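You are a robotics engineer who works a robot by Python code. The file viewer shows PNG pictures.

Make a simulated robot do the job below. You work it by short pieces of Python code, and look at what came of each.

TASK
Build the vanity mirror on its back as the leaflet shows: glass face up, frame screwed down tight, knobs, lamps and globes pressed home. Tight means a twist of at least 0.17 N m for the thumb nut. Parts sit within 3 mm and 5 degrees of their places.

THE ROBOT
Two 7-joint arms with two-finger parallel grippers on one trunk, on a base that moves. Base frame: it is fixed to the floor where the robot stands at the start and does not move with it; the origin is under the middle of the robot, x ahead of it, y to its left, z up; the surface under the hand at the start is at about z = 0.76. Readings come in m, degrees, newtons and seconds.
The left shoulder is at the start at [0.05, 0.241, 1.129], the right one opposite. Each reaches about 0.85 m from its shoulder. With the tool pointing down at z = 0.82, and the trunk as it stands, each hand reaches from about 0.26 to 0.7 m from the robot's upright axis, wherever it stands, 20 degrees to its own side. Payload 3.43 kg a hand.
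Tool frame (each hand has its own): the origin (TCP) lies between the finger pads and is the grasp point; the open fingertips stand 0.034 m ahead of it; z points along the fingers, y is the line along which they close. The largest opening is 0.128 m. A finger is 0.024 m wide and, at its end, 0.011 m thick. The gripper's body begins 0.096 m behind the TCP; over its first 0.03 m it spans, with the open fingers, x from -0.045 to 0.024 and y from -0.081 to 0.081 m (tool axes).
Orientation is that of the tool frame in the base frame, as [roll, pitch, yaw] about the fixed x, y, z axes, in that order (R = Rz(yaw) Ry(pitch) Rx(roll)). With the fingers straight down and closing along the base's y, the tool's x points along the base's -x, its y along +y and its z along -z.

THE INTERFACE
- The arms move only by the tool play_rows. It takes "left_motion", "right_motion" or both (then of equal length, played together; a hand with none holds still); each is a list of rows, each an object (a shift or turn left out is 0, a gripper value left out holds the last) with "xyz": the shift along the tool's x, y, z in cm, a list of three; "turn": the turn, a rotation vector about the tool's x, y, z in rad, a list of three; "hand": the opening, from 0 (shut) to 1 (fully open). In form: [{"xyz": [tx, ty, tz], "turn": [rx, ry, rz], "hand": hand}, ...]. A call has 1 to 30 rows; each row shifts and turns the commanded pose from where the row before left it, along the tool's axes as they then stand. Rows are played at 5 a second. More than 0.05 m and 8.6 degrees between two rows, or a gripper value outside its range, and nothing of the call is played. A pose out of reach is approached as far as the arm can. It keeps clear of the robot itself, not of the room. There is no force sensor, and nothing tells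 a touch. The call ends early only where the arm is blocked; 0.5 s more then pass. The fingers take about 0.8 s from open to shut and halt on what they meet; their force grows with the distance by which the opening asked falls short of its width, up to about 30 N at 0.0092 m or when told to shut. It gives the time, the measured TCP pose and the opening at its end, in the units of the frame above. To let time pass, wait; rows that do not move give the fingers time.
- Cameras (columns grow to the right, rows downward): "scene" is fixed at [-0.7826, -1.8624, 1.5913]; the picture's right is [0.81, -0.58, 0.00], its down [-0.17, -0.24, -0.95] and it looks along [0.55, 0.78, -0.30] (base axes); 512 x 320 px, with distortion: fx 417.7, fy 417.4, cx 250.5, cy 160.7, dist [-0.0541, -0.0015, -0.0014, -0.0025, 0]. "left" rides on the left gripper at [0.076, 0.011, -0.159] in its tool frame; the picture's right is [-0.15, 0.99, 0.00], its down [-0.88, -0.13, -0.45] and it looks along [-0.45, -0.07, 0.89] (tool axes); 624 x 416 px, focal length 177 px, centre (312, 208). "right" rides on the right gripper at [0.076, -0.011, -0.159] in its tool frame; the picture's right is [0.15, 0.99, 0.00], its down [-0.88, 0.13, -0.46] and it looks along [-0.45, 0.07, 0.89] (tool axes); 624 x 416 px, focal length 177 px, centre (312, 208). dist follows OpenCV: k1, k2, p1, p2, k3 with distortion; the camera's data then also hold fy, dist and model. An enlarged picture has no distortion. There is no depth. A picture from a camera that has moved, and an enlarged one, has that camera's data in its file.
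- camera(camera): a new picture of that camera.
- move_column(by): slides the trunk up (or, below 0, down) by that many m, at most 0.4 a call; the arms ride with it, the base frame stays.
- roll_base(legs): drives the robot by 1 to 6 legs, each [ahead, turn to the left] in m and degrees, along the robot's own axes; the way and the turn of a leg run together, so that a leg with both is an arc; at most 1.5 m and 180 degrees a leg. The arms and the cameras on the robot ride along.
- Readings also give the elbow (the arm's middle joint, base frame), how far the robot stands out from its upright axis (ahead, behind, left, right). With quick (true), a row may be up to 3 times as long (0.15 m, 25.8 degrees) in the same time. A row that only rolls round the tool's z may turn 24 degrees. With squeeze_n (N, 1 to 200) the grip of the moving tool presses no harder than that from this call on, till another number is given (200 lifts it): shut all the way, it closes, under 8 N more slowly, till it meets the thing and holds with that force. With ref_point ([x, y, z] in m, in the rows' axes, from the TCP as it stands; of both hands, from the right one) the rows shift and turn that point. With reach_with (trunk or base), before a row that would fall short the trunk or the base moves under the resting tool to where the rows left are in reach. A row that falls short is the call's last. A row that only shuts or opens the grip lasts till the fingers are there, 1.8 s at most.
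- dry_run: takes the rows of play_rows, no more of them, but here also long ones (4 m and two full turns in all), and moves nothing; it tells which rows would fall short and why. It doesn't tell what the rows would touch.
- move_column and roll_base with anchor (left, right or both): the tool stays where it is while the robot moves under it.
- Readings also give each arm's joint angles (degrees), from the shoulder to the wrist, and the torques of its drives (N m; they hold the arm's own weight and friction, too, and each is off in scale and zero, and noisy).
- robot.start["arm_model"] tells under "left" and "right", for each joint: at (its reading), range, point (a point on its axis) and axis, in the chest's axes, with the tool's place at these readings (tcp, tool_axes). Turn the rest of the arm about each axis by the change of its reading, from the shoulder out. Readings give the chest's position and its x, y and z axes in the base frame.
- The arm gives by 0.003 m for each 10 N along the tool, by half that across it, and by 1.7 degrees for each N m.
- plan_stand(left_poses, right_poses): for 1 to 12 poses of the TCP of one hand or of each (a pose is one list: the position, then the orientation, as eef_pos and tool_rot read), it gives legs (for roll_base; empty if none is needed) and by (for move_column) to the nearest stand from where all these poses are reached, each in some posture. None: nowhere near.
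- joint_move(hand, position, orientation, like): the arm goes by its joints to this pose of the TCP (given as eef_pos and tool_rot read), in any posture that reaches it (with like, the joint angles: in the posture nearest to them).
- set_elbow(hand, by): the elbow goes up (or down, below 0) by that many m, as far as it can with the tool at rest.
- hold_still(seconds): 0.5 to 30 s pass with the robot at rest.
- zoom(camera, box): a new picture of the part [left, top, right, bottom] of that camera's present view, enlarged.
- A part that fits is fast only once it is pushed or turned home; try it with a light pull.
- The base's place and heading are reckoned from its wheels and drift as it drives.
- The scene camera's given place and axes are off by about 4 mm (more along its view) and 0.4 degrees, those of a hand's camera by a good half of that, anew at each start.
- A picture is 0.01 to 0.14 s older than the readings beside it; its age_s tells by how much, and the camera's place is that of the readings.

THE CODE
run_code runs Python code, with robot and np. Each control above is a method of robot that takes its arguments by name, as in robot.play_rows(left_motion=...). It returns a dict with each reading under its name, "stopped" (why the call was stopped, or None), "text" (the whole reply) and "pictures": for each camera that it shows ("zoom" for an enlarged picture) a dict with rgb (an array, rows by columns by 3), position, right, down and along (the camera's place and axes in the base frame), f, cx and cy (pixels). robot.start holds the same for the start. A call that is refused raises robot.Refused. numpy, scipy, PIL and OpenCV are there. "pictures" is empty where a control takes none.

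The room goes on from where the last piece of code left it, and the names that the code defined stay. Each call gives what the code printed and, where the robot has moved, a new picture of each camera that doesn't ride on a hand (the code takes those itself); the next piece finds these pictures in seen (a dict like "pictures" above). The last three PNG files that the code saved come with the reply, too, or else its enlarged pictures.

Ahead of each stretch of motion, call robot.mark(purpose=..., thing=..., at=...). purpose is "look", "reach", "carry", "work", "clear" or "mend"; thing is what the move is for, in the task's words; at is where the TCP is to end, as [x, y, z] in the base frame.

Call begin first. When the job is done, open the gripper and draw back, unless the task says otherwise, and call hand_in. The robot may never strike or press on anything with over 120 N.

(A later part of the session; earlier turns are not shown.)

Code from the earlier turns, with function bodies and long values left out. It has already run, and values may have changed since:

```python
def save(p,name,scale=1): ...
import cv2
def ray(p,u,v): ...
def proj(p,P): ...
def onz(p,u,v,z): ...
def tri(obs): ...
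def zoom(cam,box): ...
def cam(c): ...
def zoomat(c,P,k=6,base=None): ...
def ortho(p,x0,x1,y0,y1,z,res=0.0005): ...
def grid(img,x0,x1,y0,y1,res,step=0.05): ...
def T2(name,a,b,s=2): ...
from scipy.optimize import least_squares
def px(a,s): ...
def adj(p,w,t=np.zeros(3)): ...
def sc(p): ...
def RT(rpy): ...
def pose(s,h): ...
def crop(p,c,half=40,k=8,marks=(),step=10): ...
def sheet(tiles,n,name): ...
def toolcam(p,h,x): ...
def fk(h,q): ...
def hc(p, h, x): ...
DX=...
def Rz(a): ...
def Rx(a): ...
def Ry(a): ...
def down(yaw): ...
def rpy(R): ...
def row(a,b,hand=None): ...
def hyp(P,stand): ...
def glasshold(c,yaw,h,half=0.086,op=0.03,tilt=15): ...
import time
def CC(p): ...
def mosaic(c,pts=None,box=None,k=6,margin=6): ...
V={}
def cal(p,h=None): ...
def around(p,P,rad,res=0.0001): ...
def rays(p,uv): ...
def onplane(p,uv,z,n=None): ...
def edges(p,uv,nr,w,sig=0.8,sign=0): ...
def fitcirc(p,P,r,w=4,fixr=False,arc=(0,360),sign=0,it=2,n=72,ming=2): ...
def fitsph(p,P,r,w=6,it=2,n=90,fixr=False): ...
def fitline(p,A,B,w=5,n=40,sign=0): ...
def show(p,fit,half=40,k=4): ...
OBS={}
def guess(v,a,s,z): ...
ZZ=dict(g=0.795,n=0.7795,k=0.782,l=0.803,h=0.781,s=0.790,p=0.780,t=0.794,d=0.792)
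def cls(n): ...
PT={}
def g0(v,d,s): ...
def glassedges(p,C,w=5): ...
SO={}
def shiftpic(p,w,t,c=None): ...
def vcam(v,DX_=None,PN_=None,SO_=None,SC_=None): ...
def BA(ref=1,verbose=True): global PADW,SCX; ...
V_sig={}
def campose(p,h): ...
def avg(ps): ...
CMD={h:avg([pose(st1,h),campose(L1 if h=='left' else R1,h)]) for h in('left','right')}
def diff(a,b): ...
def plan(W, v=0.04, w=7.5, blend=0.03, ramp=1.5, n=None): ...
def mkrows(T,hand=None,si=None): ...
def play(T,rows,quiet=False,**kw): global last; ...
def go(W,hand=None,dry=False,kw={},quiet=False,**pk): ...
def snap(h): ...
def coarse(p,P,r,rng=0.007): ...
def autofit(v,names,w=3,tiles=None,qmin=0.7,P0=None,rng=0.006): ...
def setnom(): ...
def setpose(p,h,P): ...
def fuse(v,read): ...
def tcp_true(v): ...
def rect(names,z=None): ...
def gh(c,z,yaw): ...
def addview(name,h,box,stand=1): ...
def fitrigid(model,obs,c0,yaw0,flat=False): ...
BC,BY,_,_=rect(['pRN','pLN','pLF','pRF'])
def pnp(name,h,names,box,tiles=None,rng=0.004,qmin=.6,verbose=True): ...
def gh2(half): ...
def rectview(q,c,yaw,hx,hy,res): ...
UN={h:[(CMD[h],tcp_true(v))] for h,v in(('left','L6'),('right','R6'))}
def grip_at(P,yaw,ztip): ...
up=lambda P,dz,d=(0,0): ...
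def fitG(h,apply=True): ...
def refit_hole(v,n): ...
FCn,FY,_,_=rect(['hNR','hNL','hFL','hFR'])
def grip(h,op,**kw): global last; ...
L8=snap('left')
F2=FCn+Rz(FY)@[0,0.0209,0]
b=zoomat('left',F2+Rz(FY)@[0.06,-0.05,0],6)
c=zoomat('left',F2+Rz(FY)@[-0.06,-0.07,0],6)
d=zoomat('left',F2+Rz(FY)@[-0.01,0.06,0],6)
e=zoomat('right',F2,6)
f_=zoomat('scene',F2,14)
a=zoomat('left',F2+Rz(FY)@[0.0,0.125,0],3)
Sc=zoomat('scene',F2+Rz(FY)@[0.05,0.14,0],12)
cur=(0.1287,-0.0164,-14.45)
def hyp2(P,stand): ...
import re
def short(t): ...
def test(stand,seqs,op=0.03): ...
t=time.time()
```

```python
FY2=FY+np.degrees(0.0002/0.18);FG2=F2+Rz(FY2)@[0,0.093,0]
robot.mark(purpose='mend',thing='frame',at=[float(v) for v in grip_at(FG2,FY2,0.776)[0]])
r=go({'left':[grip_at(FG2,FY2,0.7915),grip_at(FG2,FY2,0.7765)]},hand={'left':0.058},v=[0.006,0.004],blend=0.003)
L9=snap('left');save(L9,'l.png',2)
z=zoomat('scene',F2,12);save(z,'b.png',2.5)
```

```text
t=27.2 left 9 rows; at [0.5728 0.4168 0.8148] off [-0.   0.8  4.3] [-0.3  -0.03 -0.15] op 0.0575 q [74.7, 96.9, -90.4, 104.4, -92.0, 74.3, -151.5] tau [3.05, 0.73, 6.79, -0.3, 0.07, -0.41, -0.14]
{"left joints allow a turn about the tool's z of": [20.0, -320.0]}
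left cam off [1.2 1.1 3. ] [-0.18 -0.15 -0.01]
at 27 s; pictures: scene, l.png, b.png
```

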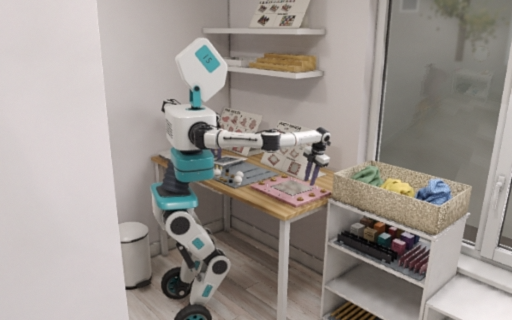

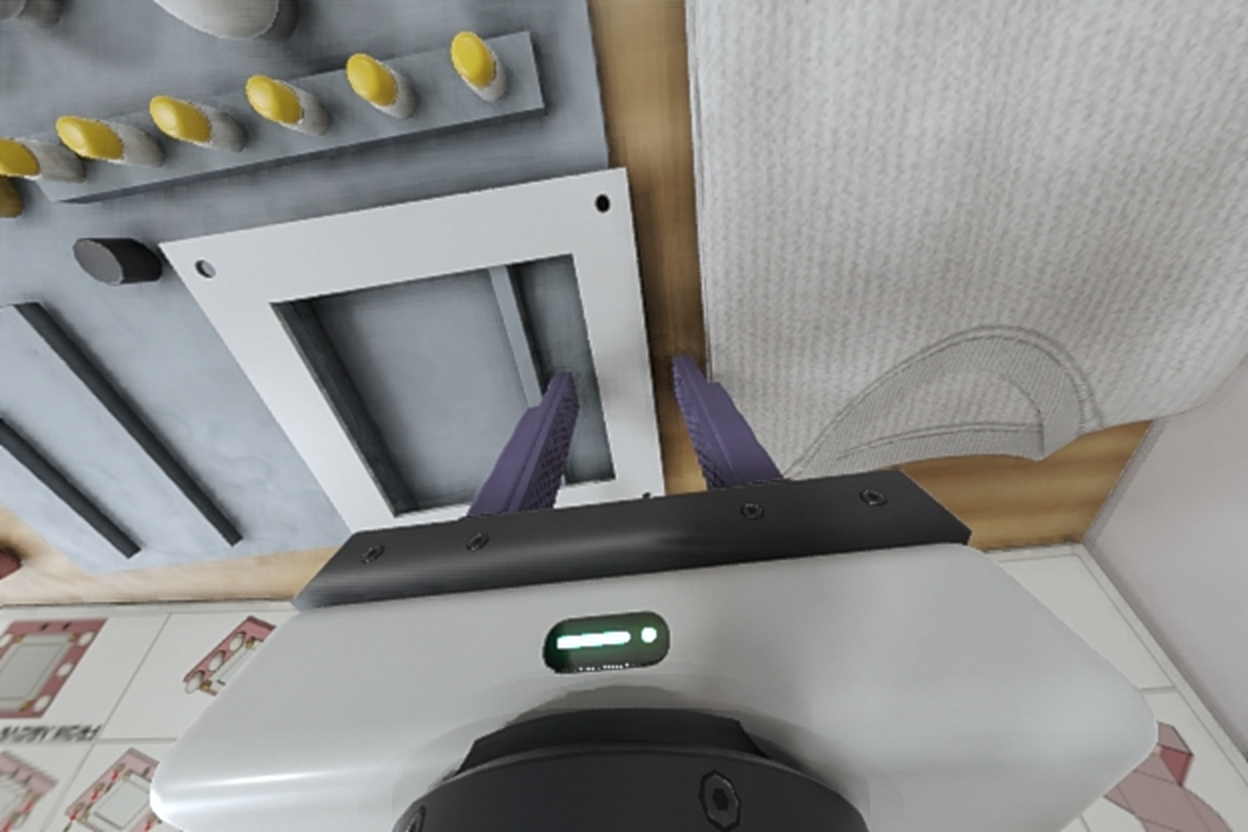

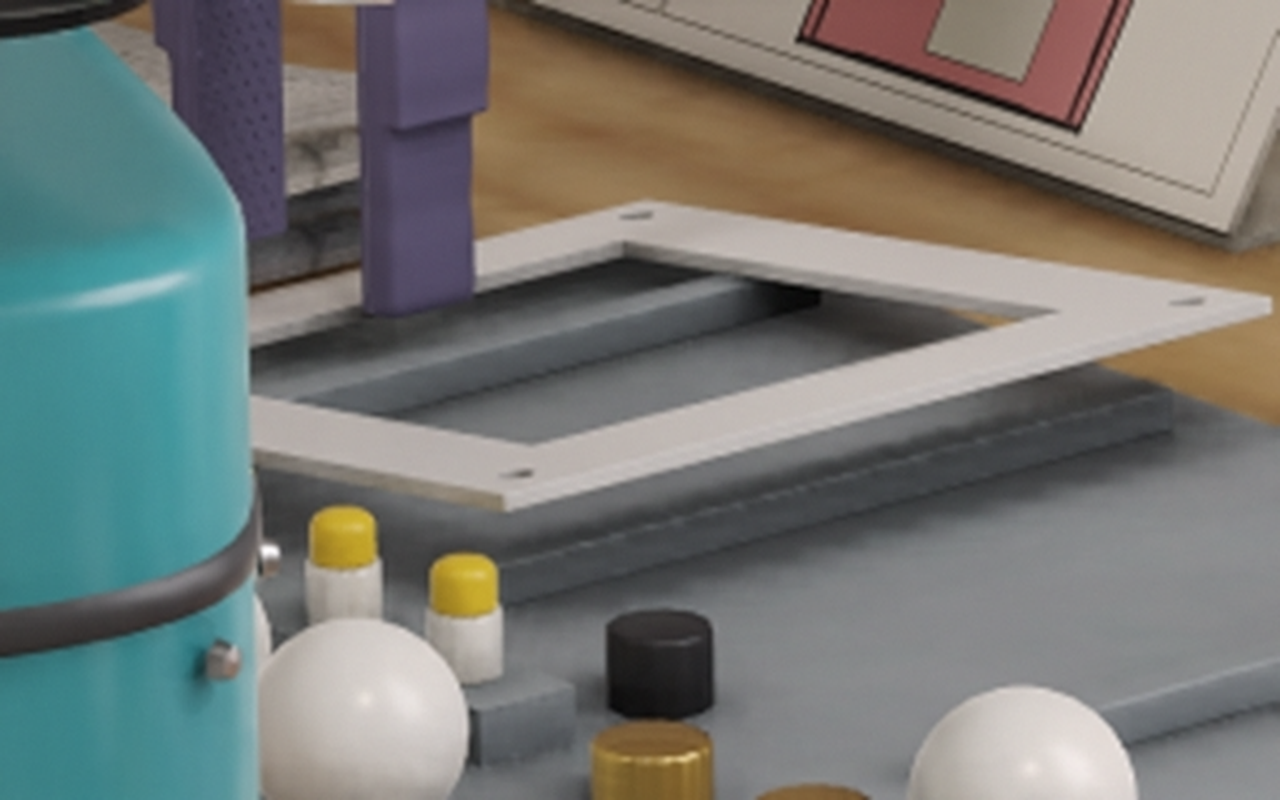

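```python
TH=19.5;AX=np.array([0.1287,-0.0164,0])
def about(P,th,c=None):
    c=AX if c is None else c;return Rz(th)@(P[0]-c)+c,Rz(th)@P[1]
OPF=0.036
stand=(0.1287,-0.0164,-14.45+TH)
def fh(c,z,yw,half,tl,tr): return {'left':glasshold([c[0],c[1],z],yw,'left',half,OPF,tl),'right':glasshold([c[0],c[1],z],yw,'right',half,OPF,tr)}
for extra in(0,0.015):
    ws=[fh(F2+[0,extra,0],0.81,FY,0.115,15,22),fh(F2+[0,extra,0],0.776,FY,0.104,15,22),fh(F2+[0,extra,0],0.84,FY,0.104,15,22),fh(BC-[0,extra,0],0.84,BY,0.104,22,15),fh(BC-[0,extra,0],0.782,BY,0.104,22,15)]
    print(extra,test(stand,{h:[w[h] for w in ws] for h in CMD},OPF))
rh=fh(F2+[-0.01,0,0],0.85,FY,0.135,15,22)['right'];rpre=about(rh,-TH);print(rpre)
l0=CMD['left'];r0=CMD['right']
robot.mark(purpose='mend',thing='frame',at=[float(v) for v in up(l0,0.05)[0]])
r=go({'left':[up(l0,0.0065),up(l0,0.05)]},v=[0.0008,0.02],blend=0,ramp=1,hand={'left':[(1.3,OPF)]})
robot.mark(purpose='reach',thing='frame',at=[float(v) for v in rh[0]])
r=go({'right':[rpre]},v=0.048,ramp=2,hand={'right':OPF})
z=zoomat('scene',F2,8);save(z,'b.png',2.5)
```

```text
0 every row is in reach
0.015 l rows 5 the arm would meet the 0.059
(array([0.6311, 0.0281, 0.8883]), array([[ 0.9735, -0.2119,  0.0856],
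       [-0.2286, -0.9026,  0.3647],
       [-0.    , -0.3746, -0.9272]]))
t=30.0 left 12 rows; at [0.5731 0.4163 0.8598] off [ 0.3  0.3 -0.7] [-0.2  -0.02 -0.15] op 0.0359 q [77.2, 98.6, -84.4, 106.1, -90.0, 82.6, -151.7] tau [4.55, 1.43, 9.78, -0.8, 0.01, 0.04, -0.13]
{"left joints allow a turn about the tool's z of": [20.0, -320.0]}
t=33.1 right 13 rows; at [0.6309 0.0277 0.8863] off [-0.2 -0.4 -2. ] [-0.27  0.17  0.21] op 0.0366 q [90.6, -5.3, -95.7, 64.6, -78.2, 65.1, 66.1] tau [15.71, -0.22, 4.26, 0.27, 0.25, -0.69, -0.05]
{"right joints allow a turn about the tool's z of": [110.0, -240.0]}
at 33 s; pictures: scene, b.png
```

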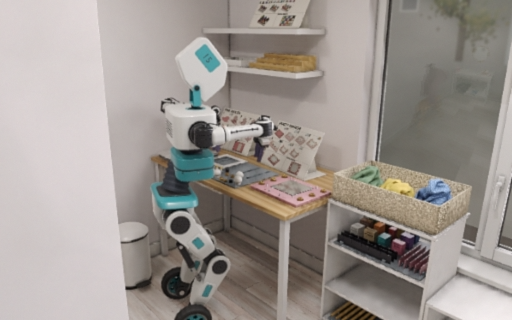

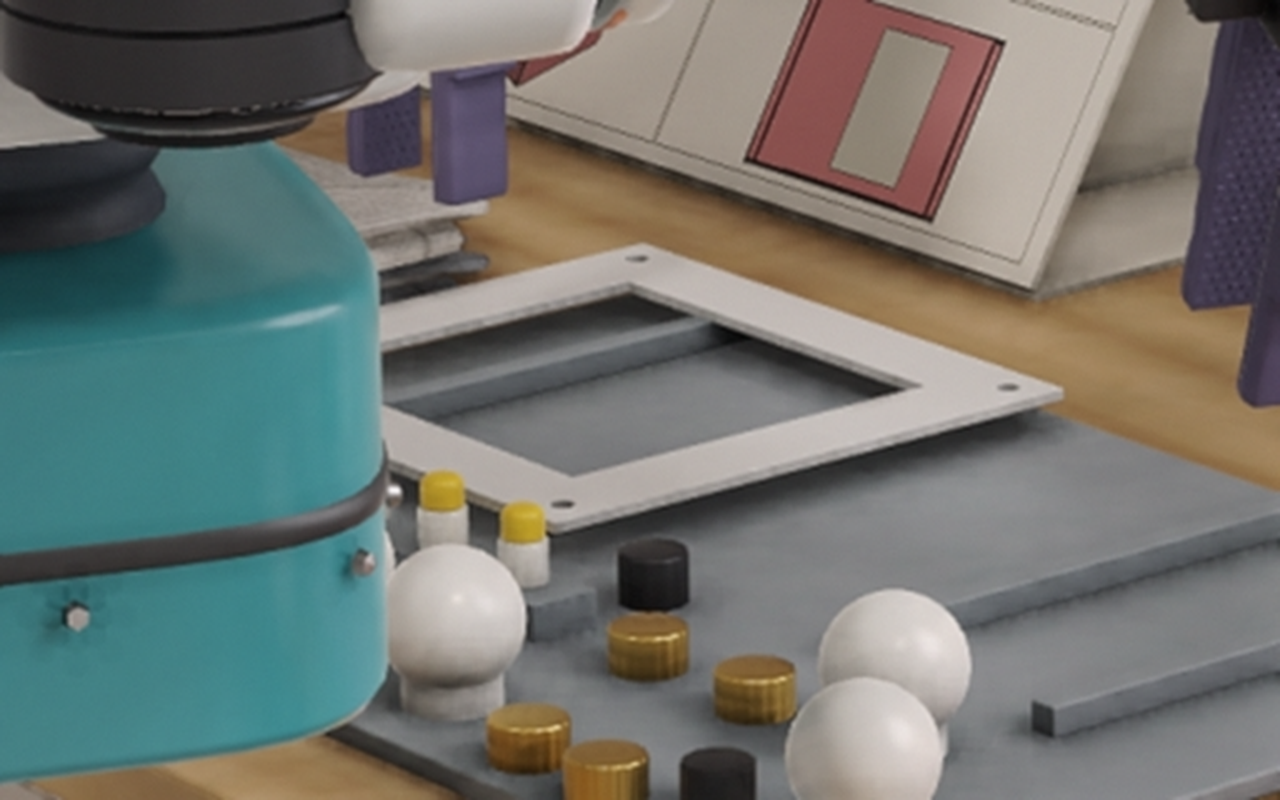

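```python
for TH in(17.5,18.5):
  stand=(0.1287,-0.0164,-14.45+TH)
  for extra in(0.01,0.02):
    ws=[fh(F2+[0,extra,0],0.81,FY,0.115,15,25),fh(F2+[0,extra,0],0.776,FY,0.104,15,25),fh(F2+[0,extra,0],0.83,FY,0.104,15,25),fh(BC-[0,extra,0],0.83,BY,0.104,25,15),fh(BC-[0,extra,0],0.782,BY,0.104,25,15)]
    print(TH,extra,test(stand,{h:[w[h] for w in ws] for h in CMD},OPF))
```

```text
17.5 0.01 every row is in reach
17.5 0.02 r rows 2, 3 the arm would meet the 0.014
18.5 0.01 every row is in reach
18.5 0.02 every row is in reach
at 33 s; pictures: scene
```

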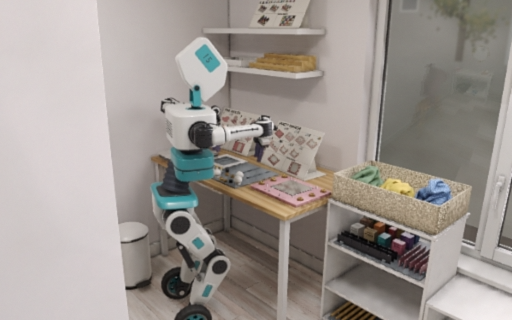

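```python
TH=18.5
before=last
r=robot.roll_base(legs=[[0,TH]],anchor='left');last=r;print(r['text'])
La=cam('left');Ra=cam('right');save(La,'l.png',2);save(Ra,'r.png',2)
```

```text
time: 36.5
left_eef_pos: [0.5789, 0.4111, 0.8606]
left_tool_rot: [179.9, -0.4, -174.5]
left_opening: 0.0359
left_joint angles: [81.9, 65.2, -84.6, 91.4, -93.4, 88.4, -151.7]
left_joint torques: [10.08, 0.39, 10.13, -0.38, -0.03, 0.01, -0.12]
left_elbow: [0.297, 0.5093, 1.1081]
right_eef_pos: [0.5926, 0.1781, 0.8864]
right_tool_rot: [-158.3, 0.1, 4.7]
right_opening: 0.0366
right_joint angles: [90.9, -5.0, -95.5, 65.1, -78.3, 65.1, 66.3]
right_joint torques: [16.8, 0.77, 4.55, 0.38, 0.2, -0.59, -0.02]
right_elbow: [0.4961, -0.1889, 1.1303]
trunk travel left (down, up): [-0.298, 0.103]
robot x, y, heading: [0.1274, -0.0179, 3.4]
stands out: [0.578, 0.28, 0.575, 0.296]
chest position: [0.1279, -0.0145, 1.1275]
chest axes: [[0.9985, 0.0554, 0.0], [-0.0554, 0.9985, 0.0002], [0.0, -0.0002, 1.0]]
at 36 s; pictures: scene, l.png, r.png
```

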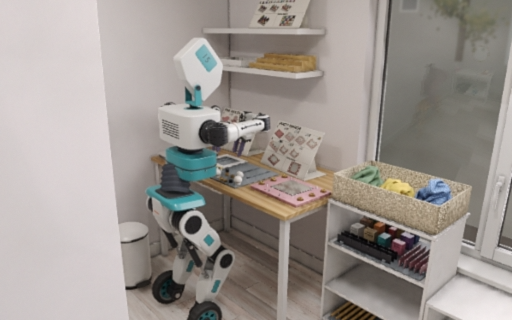

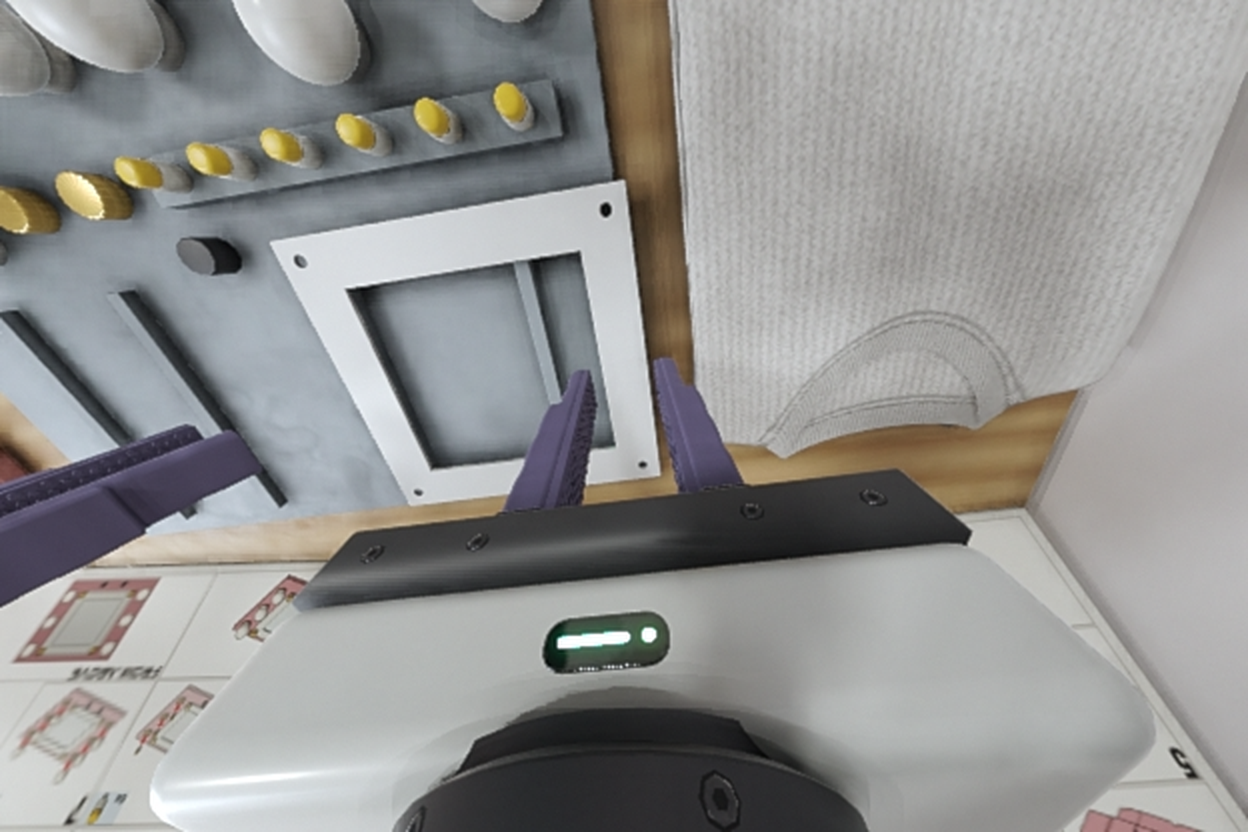

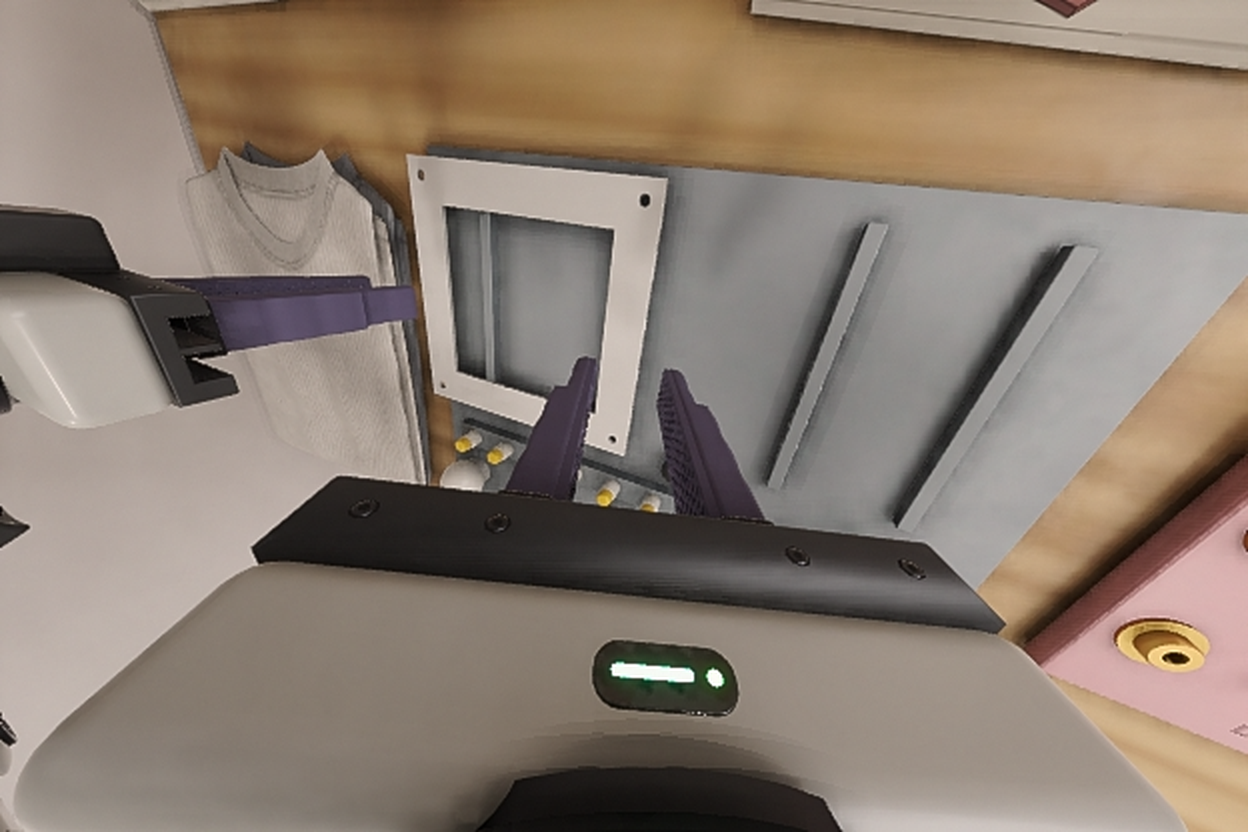

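```python
STAND=2;SO[2]=np.array([0,0,np.radians(0.8)])
rawpose=pose
def toworld(P,k=None):
    x=SO.get(STAND if k is None else k)
    if x is None:return P
    R=Rz(np.degrees(x[2]));c=np.array([0.13,0,0]);return R@(P[0]-c)+c+[x[0],x[1],0],R@P[1]
def wpose(s,h): return toworld(rawpose(s,h))
addview('L10','left',[0,0,340,260],2);addview('R10','right',[195,70,623,345],2)
for n in('NR','NL','FL','FR'): PT['h2'+n]=PT['h'+n]+Rz(FY)@[0,0.0209,0]
H2=['h2NR','h2NL','h2FL','h2FR'];tl=[]
autofit('L10',H2+['k2','n4'],3,tl,qmin=.5,rng=0.008);autofit('R10',H2+['sFL','sML'],3,tl,qmin=.5,rng=0.008)
sheet(tl,6,'a.png')
BA();print('frame',rect(H2))
```

```text
low L10 k2 0.44
out sFL
low R10 sML nan
cost 95.11198490851793 DX {'left': array([ 1.06,  2.76,  0.53, -0.63,  0.23, -2.14]), 'right': array([ 1.44, -1.86, -0.72, -1.95, -0.33,  4.56])} SC [-0.0033 -0.0015  0.0026  0.0127 -0.0109 -0.0014] pw 0.011733544290702688
SO {0: array([0.0004, 0.0012, 0.0105]), 2: array([-0.0008,  0.003 ,  0.0043])}
{'L0': array([ 0.5,  0.4, -0.4, -0.1,  0.2, -0.8]), 'L1': array([-0.3, -0.6,  0. ,  0.6,  0.7, -0.1]), 'L10': array([ 0.7, -0. ,  2.3, -0.6,  0.5, -0.7]), 'L2': array([ 0.1,  1. , -0.1, -0. , -0.2,  0. ]), 'L4': array([-1.1, -0.6, -0.9, -0.8,  0.5, -0.1]), 'L5': array([ 0.4, -0.3, -0.3,  0. ,  0.6,  0.7]), 'L6': array([ 0.5,  0.3, -0.2,  0.1, -0.7,  0.1]), 'L7': array([-0.3, -0.1,  0.3,  0.2, -0.2,  1.7]), 'R0': array([-0. , -0.1,  0.5,  0.1, -0.1,  0. ]), 'R1': array([ 0.7,  0.1,  0.7,  0.4,  0.8, -0.2]), 'R10': array([ 0.2, -0.9, -2.5,  0.5, -0.4, -0.2]), 'R2': array([-1.1,  0.3,  0.6, -0.2, -0.1, -0.4]), 'R4': array([-0.1,  0.3,  1. ,  0.3, -0.2,  0.2]), 'R5': array([-0. ,  1.2,  0.9, -0.5, -0.9,  0.2]), 'R6': array([-0.4, -0. , -1.3, -0.3, -0.2, -0.5])}
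{'G': np.float64(0.7815), 'd': np.float64(0.7915), 'g': np.float64(0.7938), 'h': np.float64(0.7817), 'k': np.float64(0.7841), 'l': np.float64(0.803), 'n': np.float64(0.7809), 'p': np.float64(0.7833), 's': np.float64(0.7918), 't': np.float64(0.7957)}
L1 rms 0.40 {'n4': 1.0}
L10 rms 0.23 {}
L2 rms 0.33 {}
L4 rms 0.33 {}
L5 rms 0.15 {}
L6 rms 0.14 {}
L7 rms 0.30 {}
Lm rms 0.52 {'n1': 1.1}
R1 rms 0.36 {'dim': 1.0}
R10 rms 0.33 {}
R2 rms 0.20 {}
R4 rms 0.13 {}
R5 rms 0.13 {}
R6 rms 0.19 {}
Rm rms 0.33 {}
Rp rms 0.19 {}
Sb rms 0.64 {'sFR': 0.9}
Sm rms 0.72 {'hFL': 1.0, 'gNL': 1.1, 'gFR': 1.0, 'gFL': 1.5}
frame (array([0.584 , 0.3228, 0.7817]), np.float64(5.698087805498011), np.float64(0.18148841107281607), np.float64(0.19160987442843538))
at 36 s; pictures: a.png
```

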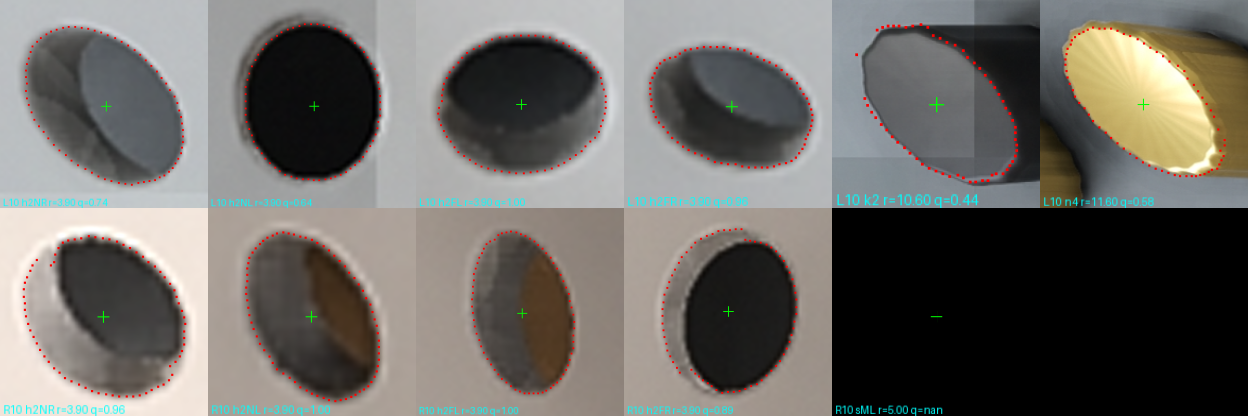

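```python
TH32=np.linspace(0,2*np.pi,48,endpoint=False);DIRS=np.stack([np.cos(TH32),np.sin(TH32)],1)
def capmodel(top,r,h,rc,Rm=np.eye(3)):
    prof=[(r-rc+rc*np.sin(a),-rc+rc*np.cos(a)) for a in np.linspace(0,np.pi/2,6)]+[(r,-h)]
    t=np.linspace(0,2*np.pi,60,endpoint=False)
    return np.array(top)+np.concatenate([np.stack([a*np.cos(t),a*np.sin(t),0*t+b],1) for a,b in prof])@Rm.T
def yellow(p,c,half):
    u0=max(0,int(c[0])-half);v0=max(0,int(c[1])-half);k=3
    im=cv2.resize(p['rgb'][v0:v0+2*half,u0:u0+2*half],None,fx=k,fy=k,interpolation=cv2.INTER_CUBIC).astype(float)
    s=(im[...,0]+im[...,1])/2-im[...,2];s=s/np.maximum(im[...,0],60);m=((s>0.36)&(im[...,1]>0.72*im[...,0])&(im[...,0]>50)).astype(np.uint8)
    m=cv2.morphologyEx(m,cv2.MORPH_OPEN,np.ones((5,5),np.uint8));n,lab,stt,cen=cv2.connectedComponentsWithStats(m)
    if n<2:return None
    d=np.linalg.norm((cen[1:]+.5)/k-.5+[u0,v0]-c,axis=1)+1e3*(stt[1:,4]<300);i=1+d.argmin()
    vv,uu=np.nonzero(lab==i);return (np.stack([uu,vv],1)+.5)/k-.5+[u0,v0]
L6p=np.array([0.4377,0.3607,0.803]);L4p=np.array([0.4462,0.282,0.803])
LP={i:L4p+(L6p-L4p)*(i-4)/2 for i in range(1,7)}
SUP={}
for v,ids in(('L1',range(1,7)),('L7',range(2,7)),('L10',range(2,7)),('R2',range(1,5)),('R10',(5,6)),('L2',(1,))):
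    q=vcam(v)
    for i in ids:
        c=proj(q,LP[i]-[0,0,0.004]);pts=yellow(q,c,110)
        if pts is not None: SUP[v,i]=(pts@DIRS.T).max(0)
def lampres(x,keys,qs):
    return np.concatenate([(proj(qs[v],capmodel([x[4+2*(i-1)],x[5+2*(i-1)],x[0]],*x[1:4]))@DIRS.T).max(0)-SUP[v,i] for v,i in keys])
qs={v:vcam(v) for v in V};keys=[k for k in SUP if V[k[0]]['stand']==1]
s=least_squares(lampres,np.r_[0.803,0.0065,0.011,0.002,np.concatenate([LP[i][:2] for i in range(1,7)])],args=(keys,qs),loss='soft_l1',x_scale=1e-3);print(s.x[:4]);print(s.x[4:].reshape(-1,2))
print({k:round(float(np.sqrt(np.mean(e**2))),2) for k,e in zip(keys,s.fun.reshape(len(keys),-1))})
LAMP=s.x[1:4];ZZ['l']=s.x[0]
for i in range(1,7): PT['l%d'%i]=np.r_[s.x[4+2*(i-1):6+2*(i-1)],s.x[0]]
def lampobs(q,P,sup):
    s=least_squares(lambda x:(proj(q,capmodel(np.r_[x,P[2]],*LAMP))@DIRS.T).max(0)-sup,P[:2],loss='soft_l1',x_scale=1e-3);return proj(q,np.r_[s.x,P[2]]),float(np.sqrt(np.mean(s.fun**2)))
for (v,i),sup in SUP.items():
    uv,e=lampobs(qs[v],PT['l%d'%i],sup);print(v,i,round(e,2),end='; ')
    if e<1.2: OBS[v,'l%d'%i]=uv
    else: OBS.pop((v,'l%d'%i),None)
tl=[];autofit('R10',['sNL'],3,tl,qmin=.5,rng=0.008);sheet(tl,1,'a.png')
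BA();print('frame',rect(H2))
```

```text
[0.803  0.0063 0.009  0.0014]
[[0.4578 0.1662]
 [0.4535 0.2058]
 [0.4491 0.2455]
 [0.4447 0.2852]
 [0.4403 0.3249]
 [0.4359 0.3646]]
{('L1', 1): 0.33, ('L1', 2): 0.44, ('L1', 3): 0.31, ('L1', 4): 0.36, ('L1', 5): 0.4, ('L1', 6): 0.3, ('L7', 2): 0.55, ('L7', 3): 0.38, ('L7', 4): 0.44, ('L7', 5): 0.4, ('L7', 6): 0.45, ('R2', 1): 0.78, ('R2', 2): 0.54, ('R2', 3): 0.6, ('R2', 4): 0.59, ('L2', 1): 0.41}
L1 1 0.21; L1 2 0.28; L1 3 0.17; L1 4 0.27; L1 5 0.28; L1 6 0.19; L7 2 0.53; L7 3 0.37; L7 4 0.43; L7 5 0.39; L7 6 0.45; L10 2 0.47; L10 3 0.29; L10 4 0.38; L10 5 0.6; L10 6 0.52; R2 1 0.38; R2 2 0.41; R2 3 0.55; R2 4 0.53; R10 5 0.33; R10 6 0.36; L2 1 0.36; cost 121.78232048604261 DX {'left': array([ 1.  ,  2.7 ,  0.6 , -0.62,  0.21, -2.13]), 'right': array([ 1.17, -1.84, -0.75, -1.96, -0.38,  4.55])} SC [-0.0034 -0.0013  0.0026  0.0129 -0.0108 -0.001 ] pw 0.01173417359837162
SO {0: array([0.0003, 0.0012, 0.0106]), 2: array([ 0.001 , -0.0015,  0.0142])}
{'L0': array([ 0.4,  0.4, -0.3, -0.1,  0.1, -0.7]), 'L1': array([-0.4, -0.5,  0.2,  0.6,  0.7, -0.1]), 'L10': array([ 1.4,  0.1,  1.9, -0.6,  0.3, -0.8]), 'L2': array([-0. ,  1.2, -0. , -0. , -0.3,  0. ]), 'L4': array([-1.1, -0.6, -0.7, -0.8,  0.5, -0. ]), 'L5': array([ 0.4, -0.3, -0.1, -0. ,  0.6,  0.7]), 'L6': array([ 0.5,  0.3, -0. ,  0.1, -0.7,  0.2]), 'L7': array([-0.8, -0.3, -0.3,  0.2,  0. ,  1.4]), 'R0': array([-0.1, -0. ,  0.4,  0.1, -0.1,  0. ]), 'R1': array([ 0.5,  0.7,  0.7,  0.5,  0.9, -0.1]), 'R10': array([-0.1, -0.6, -1.9,  0.6, -0.3, -0.2]), 'R2': array([-1.2,  0.6,  0.5, -0.2, -0.1, -0.4]), 'R4': array([-0.1,  0.2,  1. ,  0.2, -0.2,  0.3]), 'R5': array([-0.1,  1.2,  0.8, -0.5, -0.9,  0.2]), 'R6': array([-0.4, -0.1, -1.4, -0.3, -0.2, -0.5])}
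{'G': np.float64(0.7815), 'd': np.float64(0.7916), 'g': np.float64(0.7938), 'h': np.float64(0.7816), 'k': np.float64(0.7841), 'l': np.float64(0.8029), 'n': np.float64(0.781), 'p': np.float64(0.7834), 's': np.float64(0.7918), 't': np.float64(0.7957)}
L1 rms 0.36 {}
L10 rms 1.11 {'h2FR': 1.0, 'n4': 3.3}
L2 rms 0.48 {'n4': 1.2, 'hNR': 1.3}
L4 rms 0.33 {}
L5 rms 0.15 {}
L6 rms 0.14 {}
L7 rms 0.32 {}
Lm rms 0.49 {'n1': 1.1}
R1 rms 0.36 {'dim': 1.0}
R10 rms 0.45 {'h2NL': 1.0}
R2 rms 0.20 {}
R4 rms 0.13 {}
R5 rms 0.13 {}
R6 rms 0.19 {}
Rm rms 0.35 {}
Rp rms 0.19 {}
Sb rms 0.63 {}
Sm rms 0.73 {'hFL': 1.0, 'gNL': 1.1, 'gFR': 1.0, 'gFL': 1.5}
frame (array([0.5825, 0.3227, 0.7816]), np.float64(6.2554695009838035), np.float64(0.1814849966646593), np.float64(0.19153832139301574))
at 36 s; pictures: a.png
```

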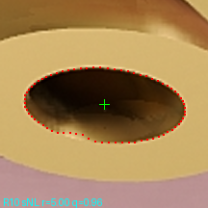

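```python
OBS.pop(('L10','n4'),None)
pose=wpose
def addview(name,h,box,stand=None):
    m=mosaic(h,box=box);m.update(h=h,stand=stand or STAND,pose=name,cmd=CMD[h],op=last[h+'_opening']);V[name]=m;fuse(name,rawpose(last,h));V_sig[name]=(0.0012,0.0007);return m
def snap(h):
    b=cam(h);print(h,'cam off',*diff(CMD[h],toworld(campose(b,h))));return b
def wcam(b,h):
    q=hc(b,h,DX[h]);x=SO.get(STAND)
    return q if x is None else shiftpic(q,[0,0,x[2]],np.array([x[0],x[1],0]),np.array([0.13,0,0]))
for h,v in(('left','L10'),('right','R10')): CMD[h]=tcp_true(v);UN[h]=[(CMD[h],CMD[h])]
F2,FY,_,_=rect(H2);FH=0.1083;ZT=0.7758
ws=[fh(F2,0.80,FY,FH+0.0055,15,25),fh(F2,ZT,FY,FH+0.0055,15,25),fh(F2,ZT,FY,FH-0.0055,15,25)]
robot.mark(purpose='reach',thing='frame',at=[float(v) for v in ws[-1]['right'][0]])
r=go({h:[w[h] for w in ws] for h in CMD},v=[0.02,0.010,0.003],blend=[0.012,0.002])
if r:
    La=snap('left');Ra=snap('right')
    za=zoomat('left',F2+Rz(FY)@[0,0.109,0],6,La);zb=zoomat('right',F2+Rz(FY)@[0,-0.109,0],6,Ra)
    zc=zoomat('left',F2+Rz(FY)@[0,-0.109,0],6,La);zd=zoomat('right',F2+Rz(FY)@[0,0.109,0],6,Ra)
    sheet([a['rgb'] for a in(za,zb,zc,zd)],2,'a.png')
    z=zoomat('scene',F2,8);save(z,'b.png',2.5)
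```

```text
t=38.8 left 11 rows; at [0.577  0.415  0.8127] off [-0.2  3.4 -0.6] [ 0.42 -0.15  0.26] op 0.0368 q [72.9, 68.2, -82.3, 82.8, -80.9, 77.0, -165.7] tau [9.79, -0.65, 10.26, 2.26, 1.15, -0.32, -0.05]
t=38.8 right 11 rows; at [0.5973 0.213  0.8136] off [ 1.8 -4.4 -0.6] [-0.56 -0.36  0.16] op 0.0373 q [81.6, -12.3, -97.8, 52.5, -80.5, 58.8, 58.7] tau [16.75, -6.67, 4.36, 1.99, 0.99, -2.23, 0.01]
{"left joints allow a turn about the tool's z of": [0.0, -340.0], "right joints allow a turn about the tool's z of": [110.0, -230.0]}
left cam off [ 0.5  4.  -0.4] [ 0.32 -0.08  0.23]
right cam off [ 1.7 -4.2  0.6] [-0.59 -0.12  0.2 ]
at 39 s; pictures: scene, a.png, b.png
```

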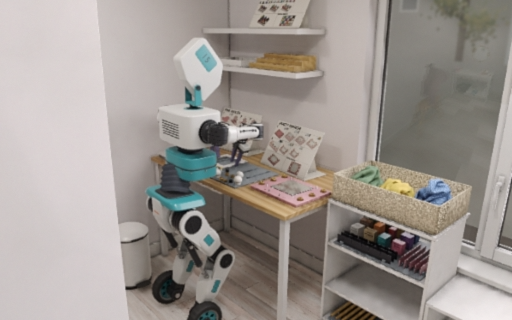

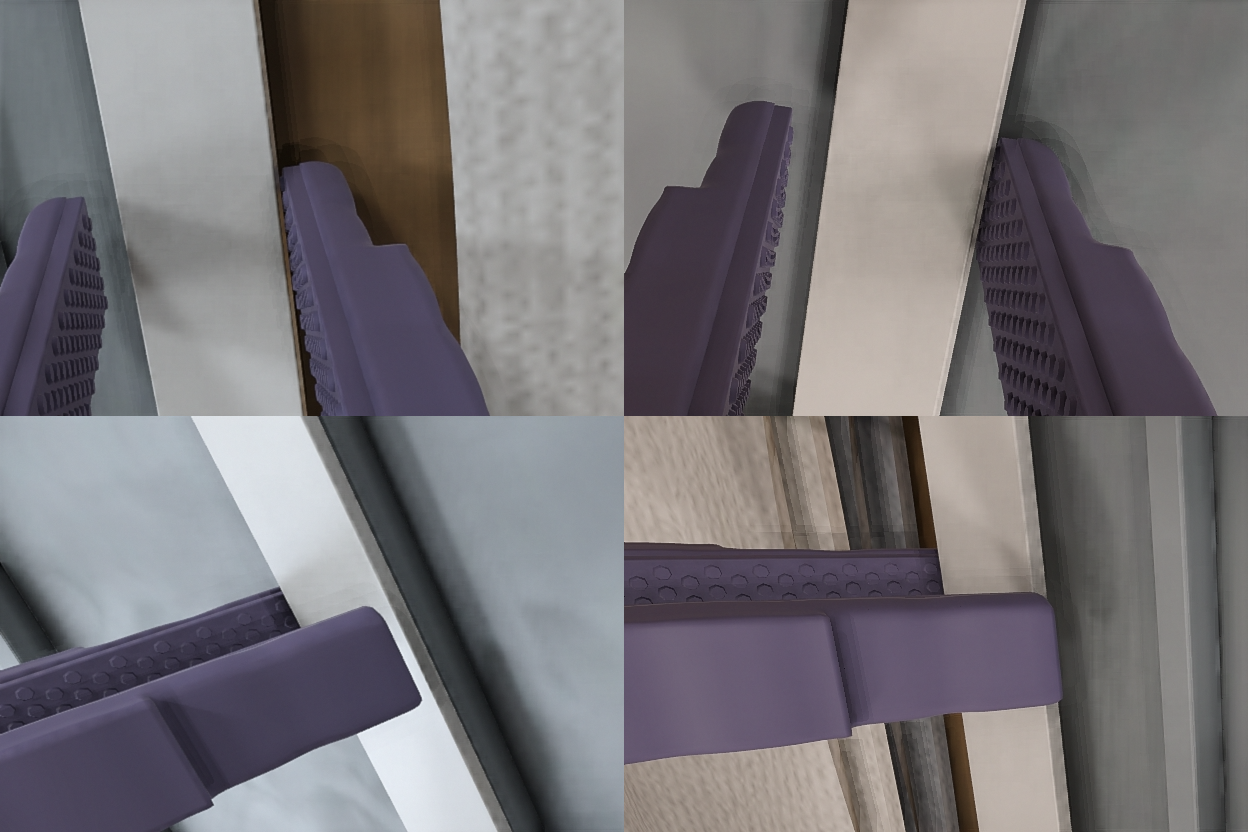

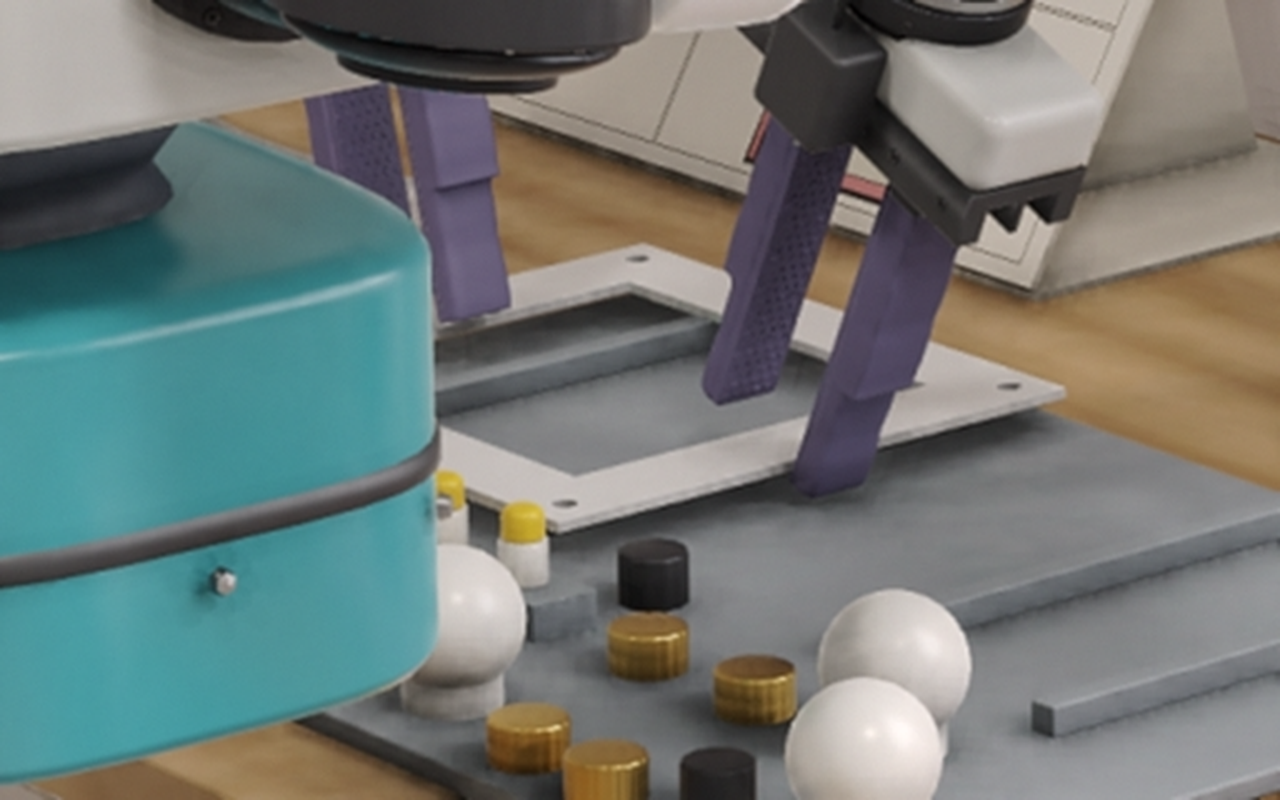

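```python
FS=FH-0.0062
robot.mark(purpose='carry',thing='frame',at=[float(v) for v in fh(BC,0.783,BY,FS,25,15)['right'][0]])
w=fh(F2,ZT+0.014,FY,FS,15,25)
r=go({h:[w[h]] for h in CMD},v=0.005)
La=snap('left');Ra=snap('right')
Fq=F2+[0,0,0.013]
za=zoomat('left',Fq+Rz(FY)@[0,0.109,0],6,La);zb=zoomat('right',Fq+Rz(FY)@[0,-0.109,0],6,Ra)
zc=zoomat('left',Fq+Rz(FY)@[0,-0.109,0],6,La);zd=zoomat('right',Fq+Rz(FY)@[0,0.109,0],6,Ra)
sheet([a['rgb'] for a in(za,zb,zc,zd)],2,'a.png')
z=zoomat('scene',F2,8);save(z,'b.png',2.5)
```

```text
t=40.3 left 5 rows; at [0.5771 0.4167 0.827 ] off [-0.2  5.8 -0.3] [0.49 0.15 0.06] op 0.0371 q [74.2, 68.7, -81.6, 83.7, -81.0, 78.9, -164.8] tau [10.06, -1.25, 11.27, 2.08, 1.5, -0.4, -0.12]
t=40.3 right 5 rows; at [0.5958 0.2147 0.8273] off [ 0.3 -3.4 -0.9] [-0.78 -0.19  0.06] op 0.0375 q [83.1, -12.2, -97.2, 53.2, -80.1, 59.9, 59.6] tau [16.96, -6.0, 5.35, 2.83, 1.28, -2.9, -0.01]
{"left joints allow a turn about the tool's z of": [0.0, -340.0], "right joints allow a turn about the tool's z of": [110.0, -230.0]}
left cam off [1.4 3.7 0.3] [0.5  0.03 0.21]
right cam off [ 2.  -3.5 -1. ] [-0.9  -0.15  0.08]
at 40 s; pictures: scene, a.png, b.png
```

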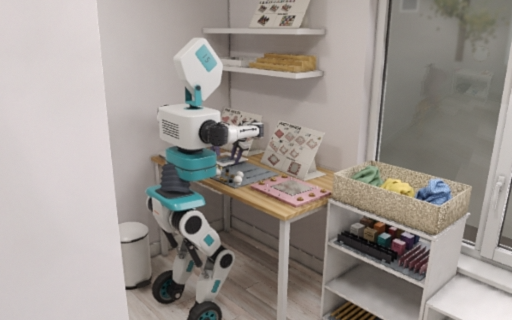

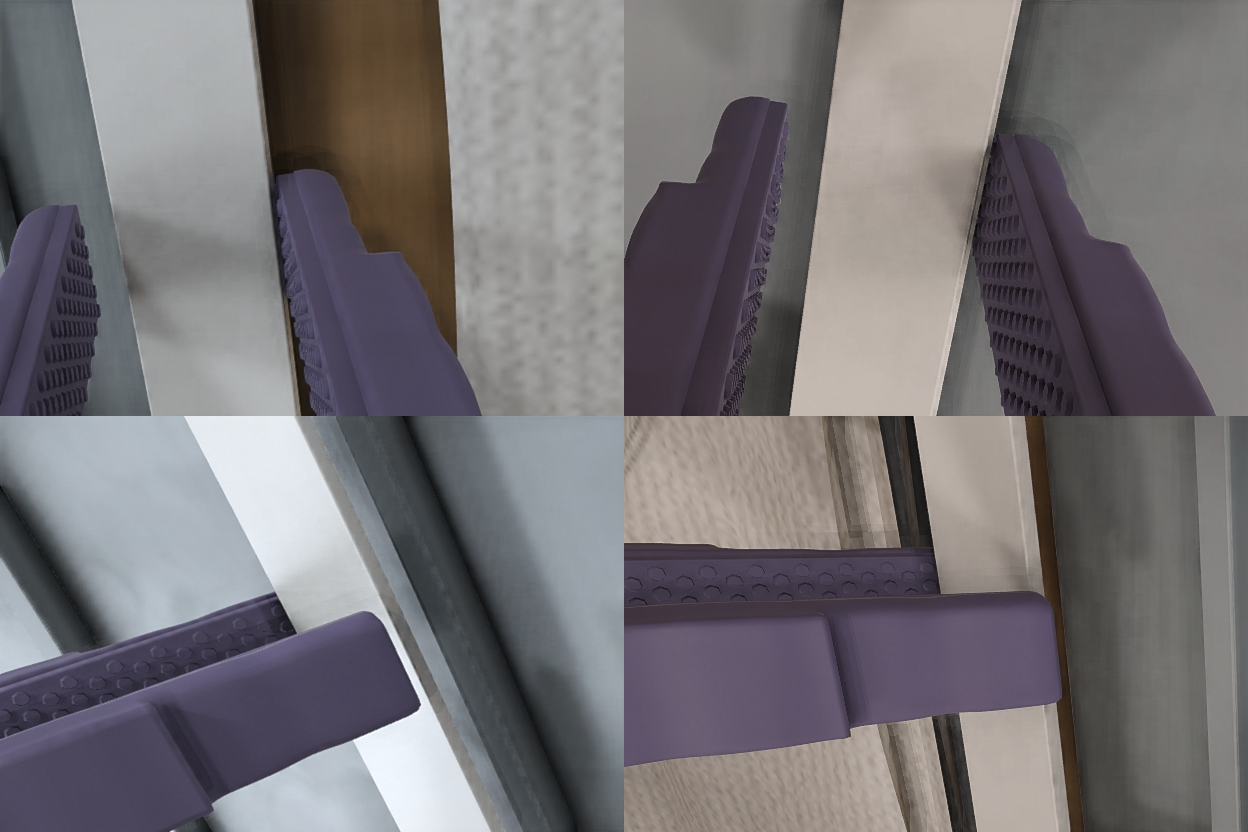

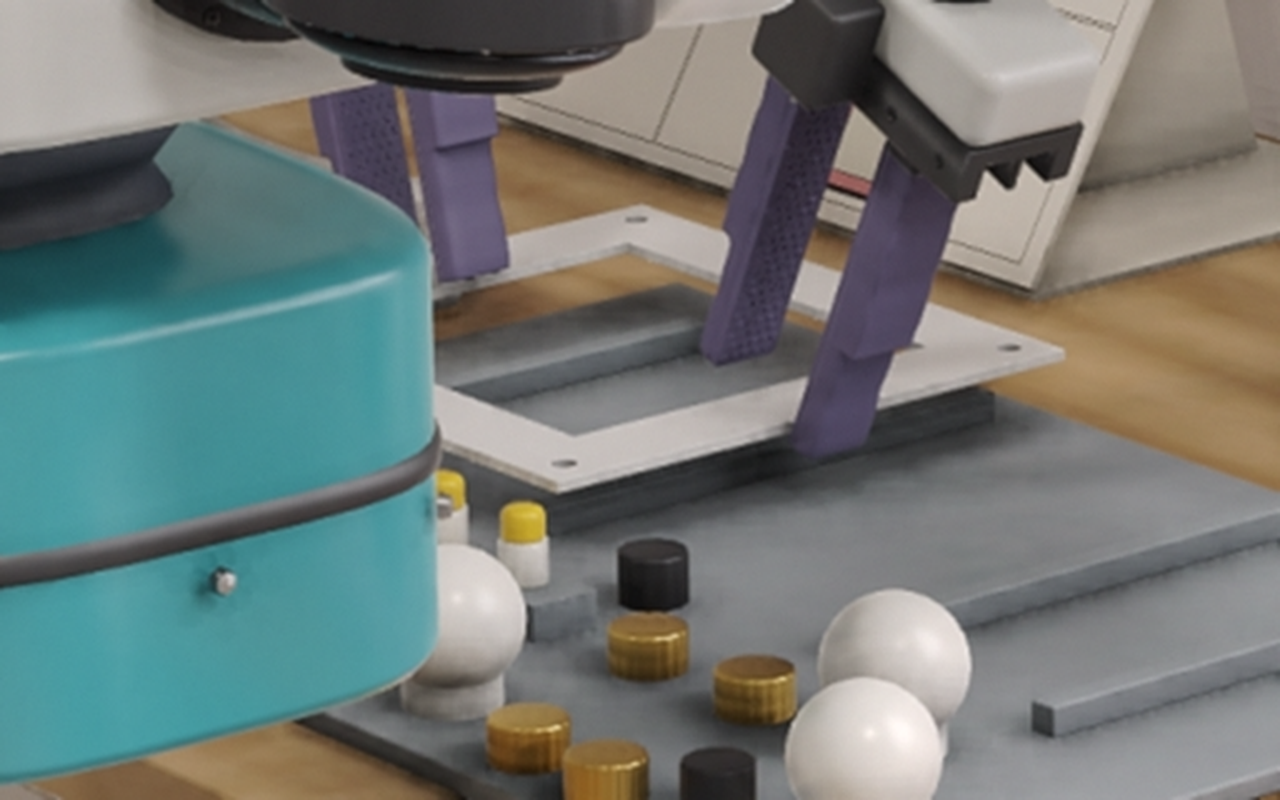

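```python
BC,BY,_,_=rect(['tNR','tNL','tFL','tFR'])
ws=[fh(F2+[0.003,-0.012,0],0.836,FY,FS,15,25),fh(BC,0.836,BY,FS,25,15),fh(BC,0.801,BY,FS,25,15)]
r=go({h:[w[h] for w in ws] for h in CMD},v=[0.022,0.031,0.015],blend=[0.025,0.018],ramp=3)
La=snap('left');Ra=snap('right');save(La,'l.png',2);save(Ra,'r.png',2)
z=zoomat('scene',[0.62,-0.29,0.79],7);save(z,'b.png',2.5)
```

```text
t=46.2 left 27 rows; at [ 0.6125 -0.1911  0.8385] off [ 0.6  4.9 -0.9] [ 0.91 -0.03 -0.  ] op 0.0372 q [77.7, -10.5, -86.2, 58.3, -94.3, 66.3, -112.9] tau [12.7, -5.19, 11.64, 2.1, 0.56, -1.83, -0.08]
t=46.2 right 27 rows; at [ 0.6245 -0.3955  0.8364] off [ 0.6 -6.2 -2.1] [-0.4  -0.03 -0.  ] op 0.0381 q [87.6, 67.7, -98.4, 82.5, -75.0, 76.1, 11.3] tau [12.33, -4.86, 5.07, 4.06, 2.96, -0.64, -0.01]
{"left joints allow a turn about the tool's z of": [50.0, -290.0], "right joints allow a turn about the tool's z of": [160.0, -180.0]}
left cam off [ 0.6  3.2 -0.7] [ 0.85 -0.    0.22]
right cam off [ 0.4 -3.6 -1.8] [-0.5   0.05 -0.15]
at 46 s; pictures: scene, l.png, r.png, b.png
```

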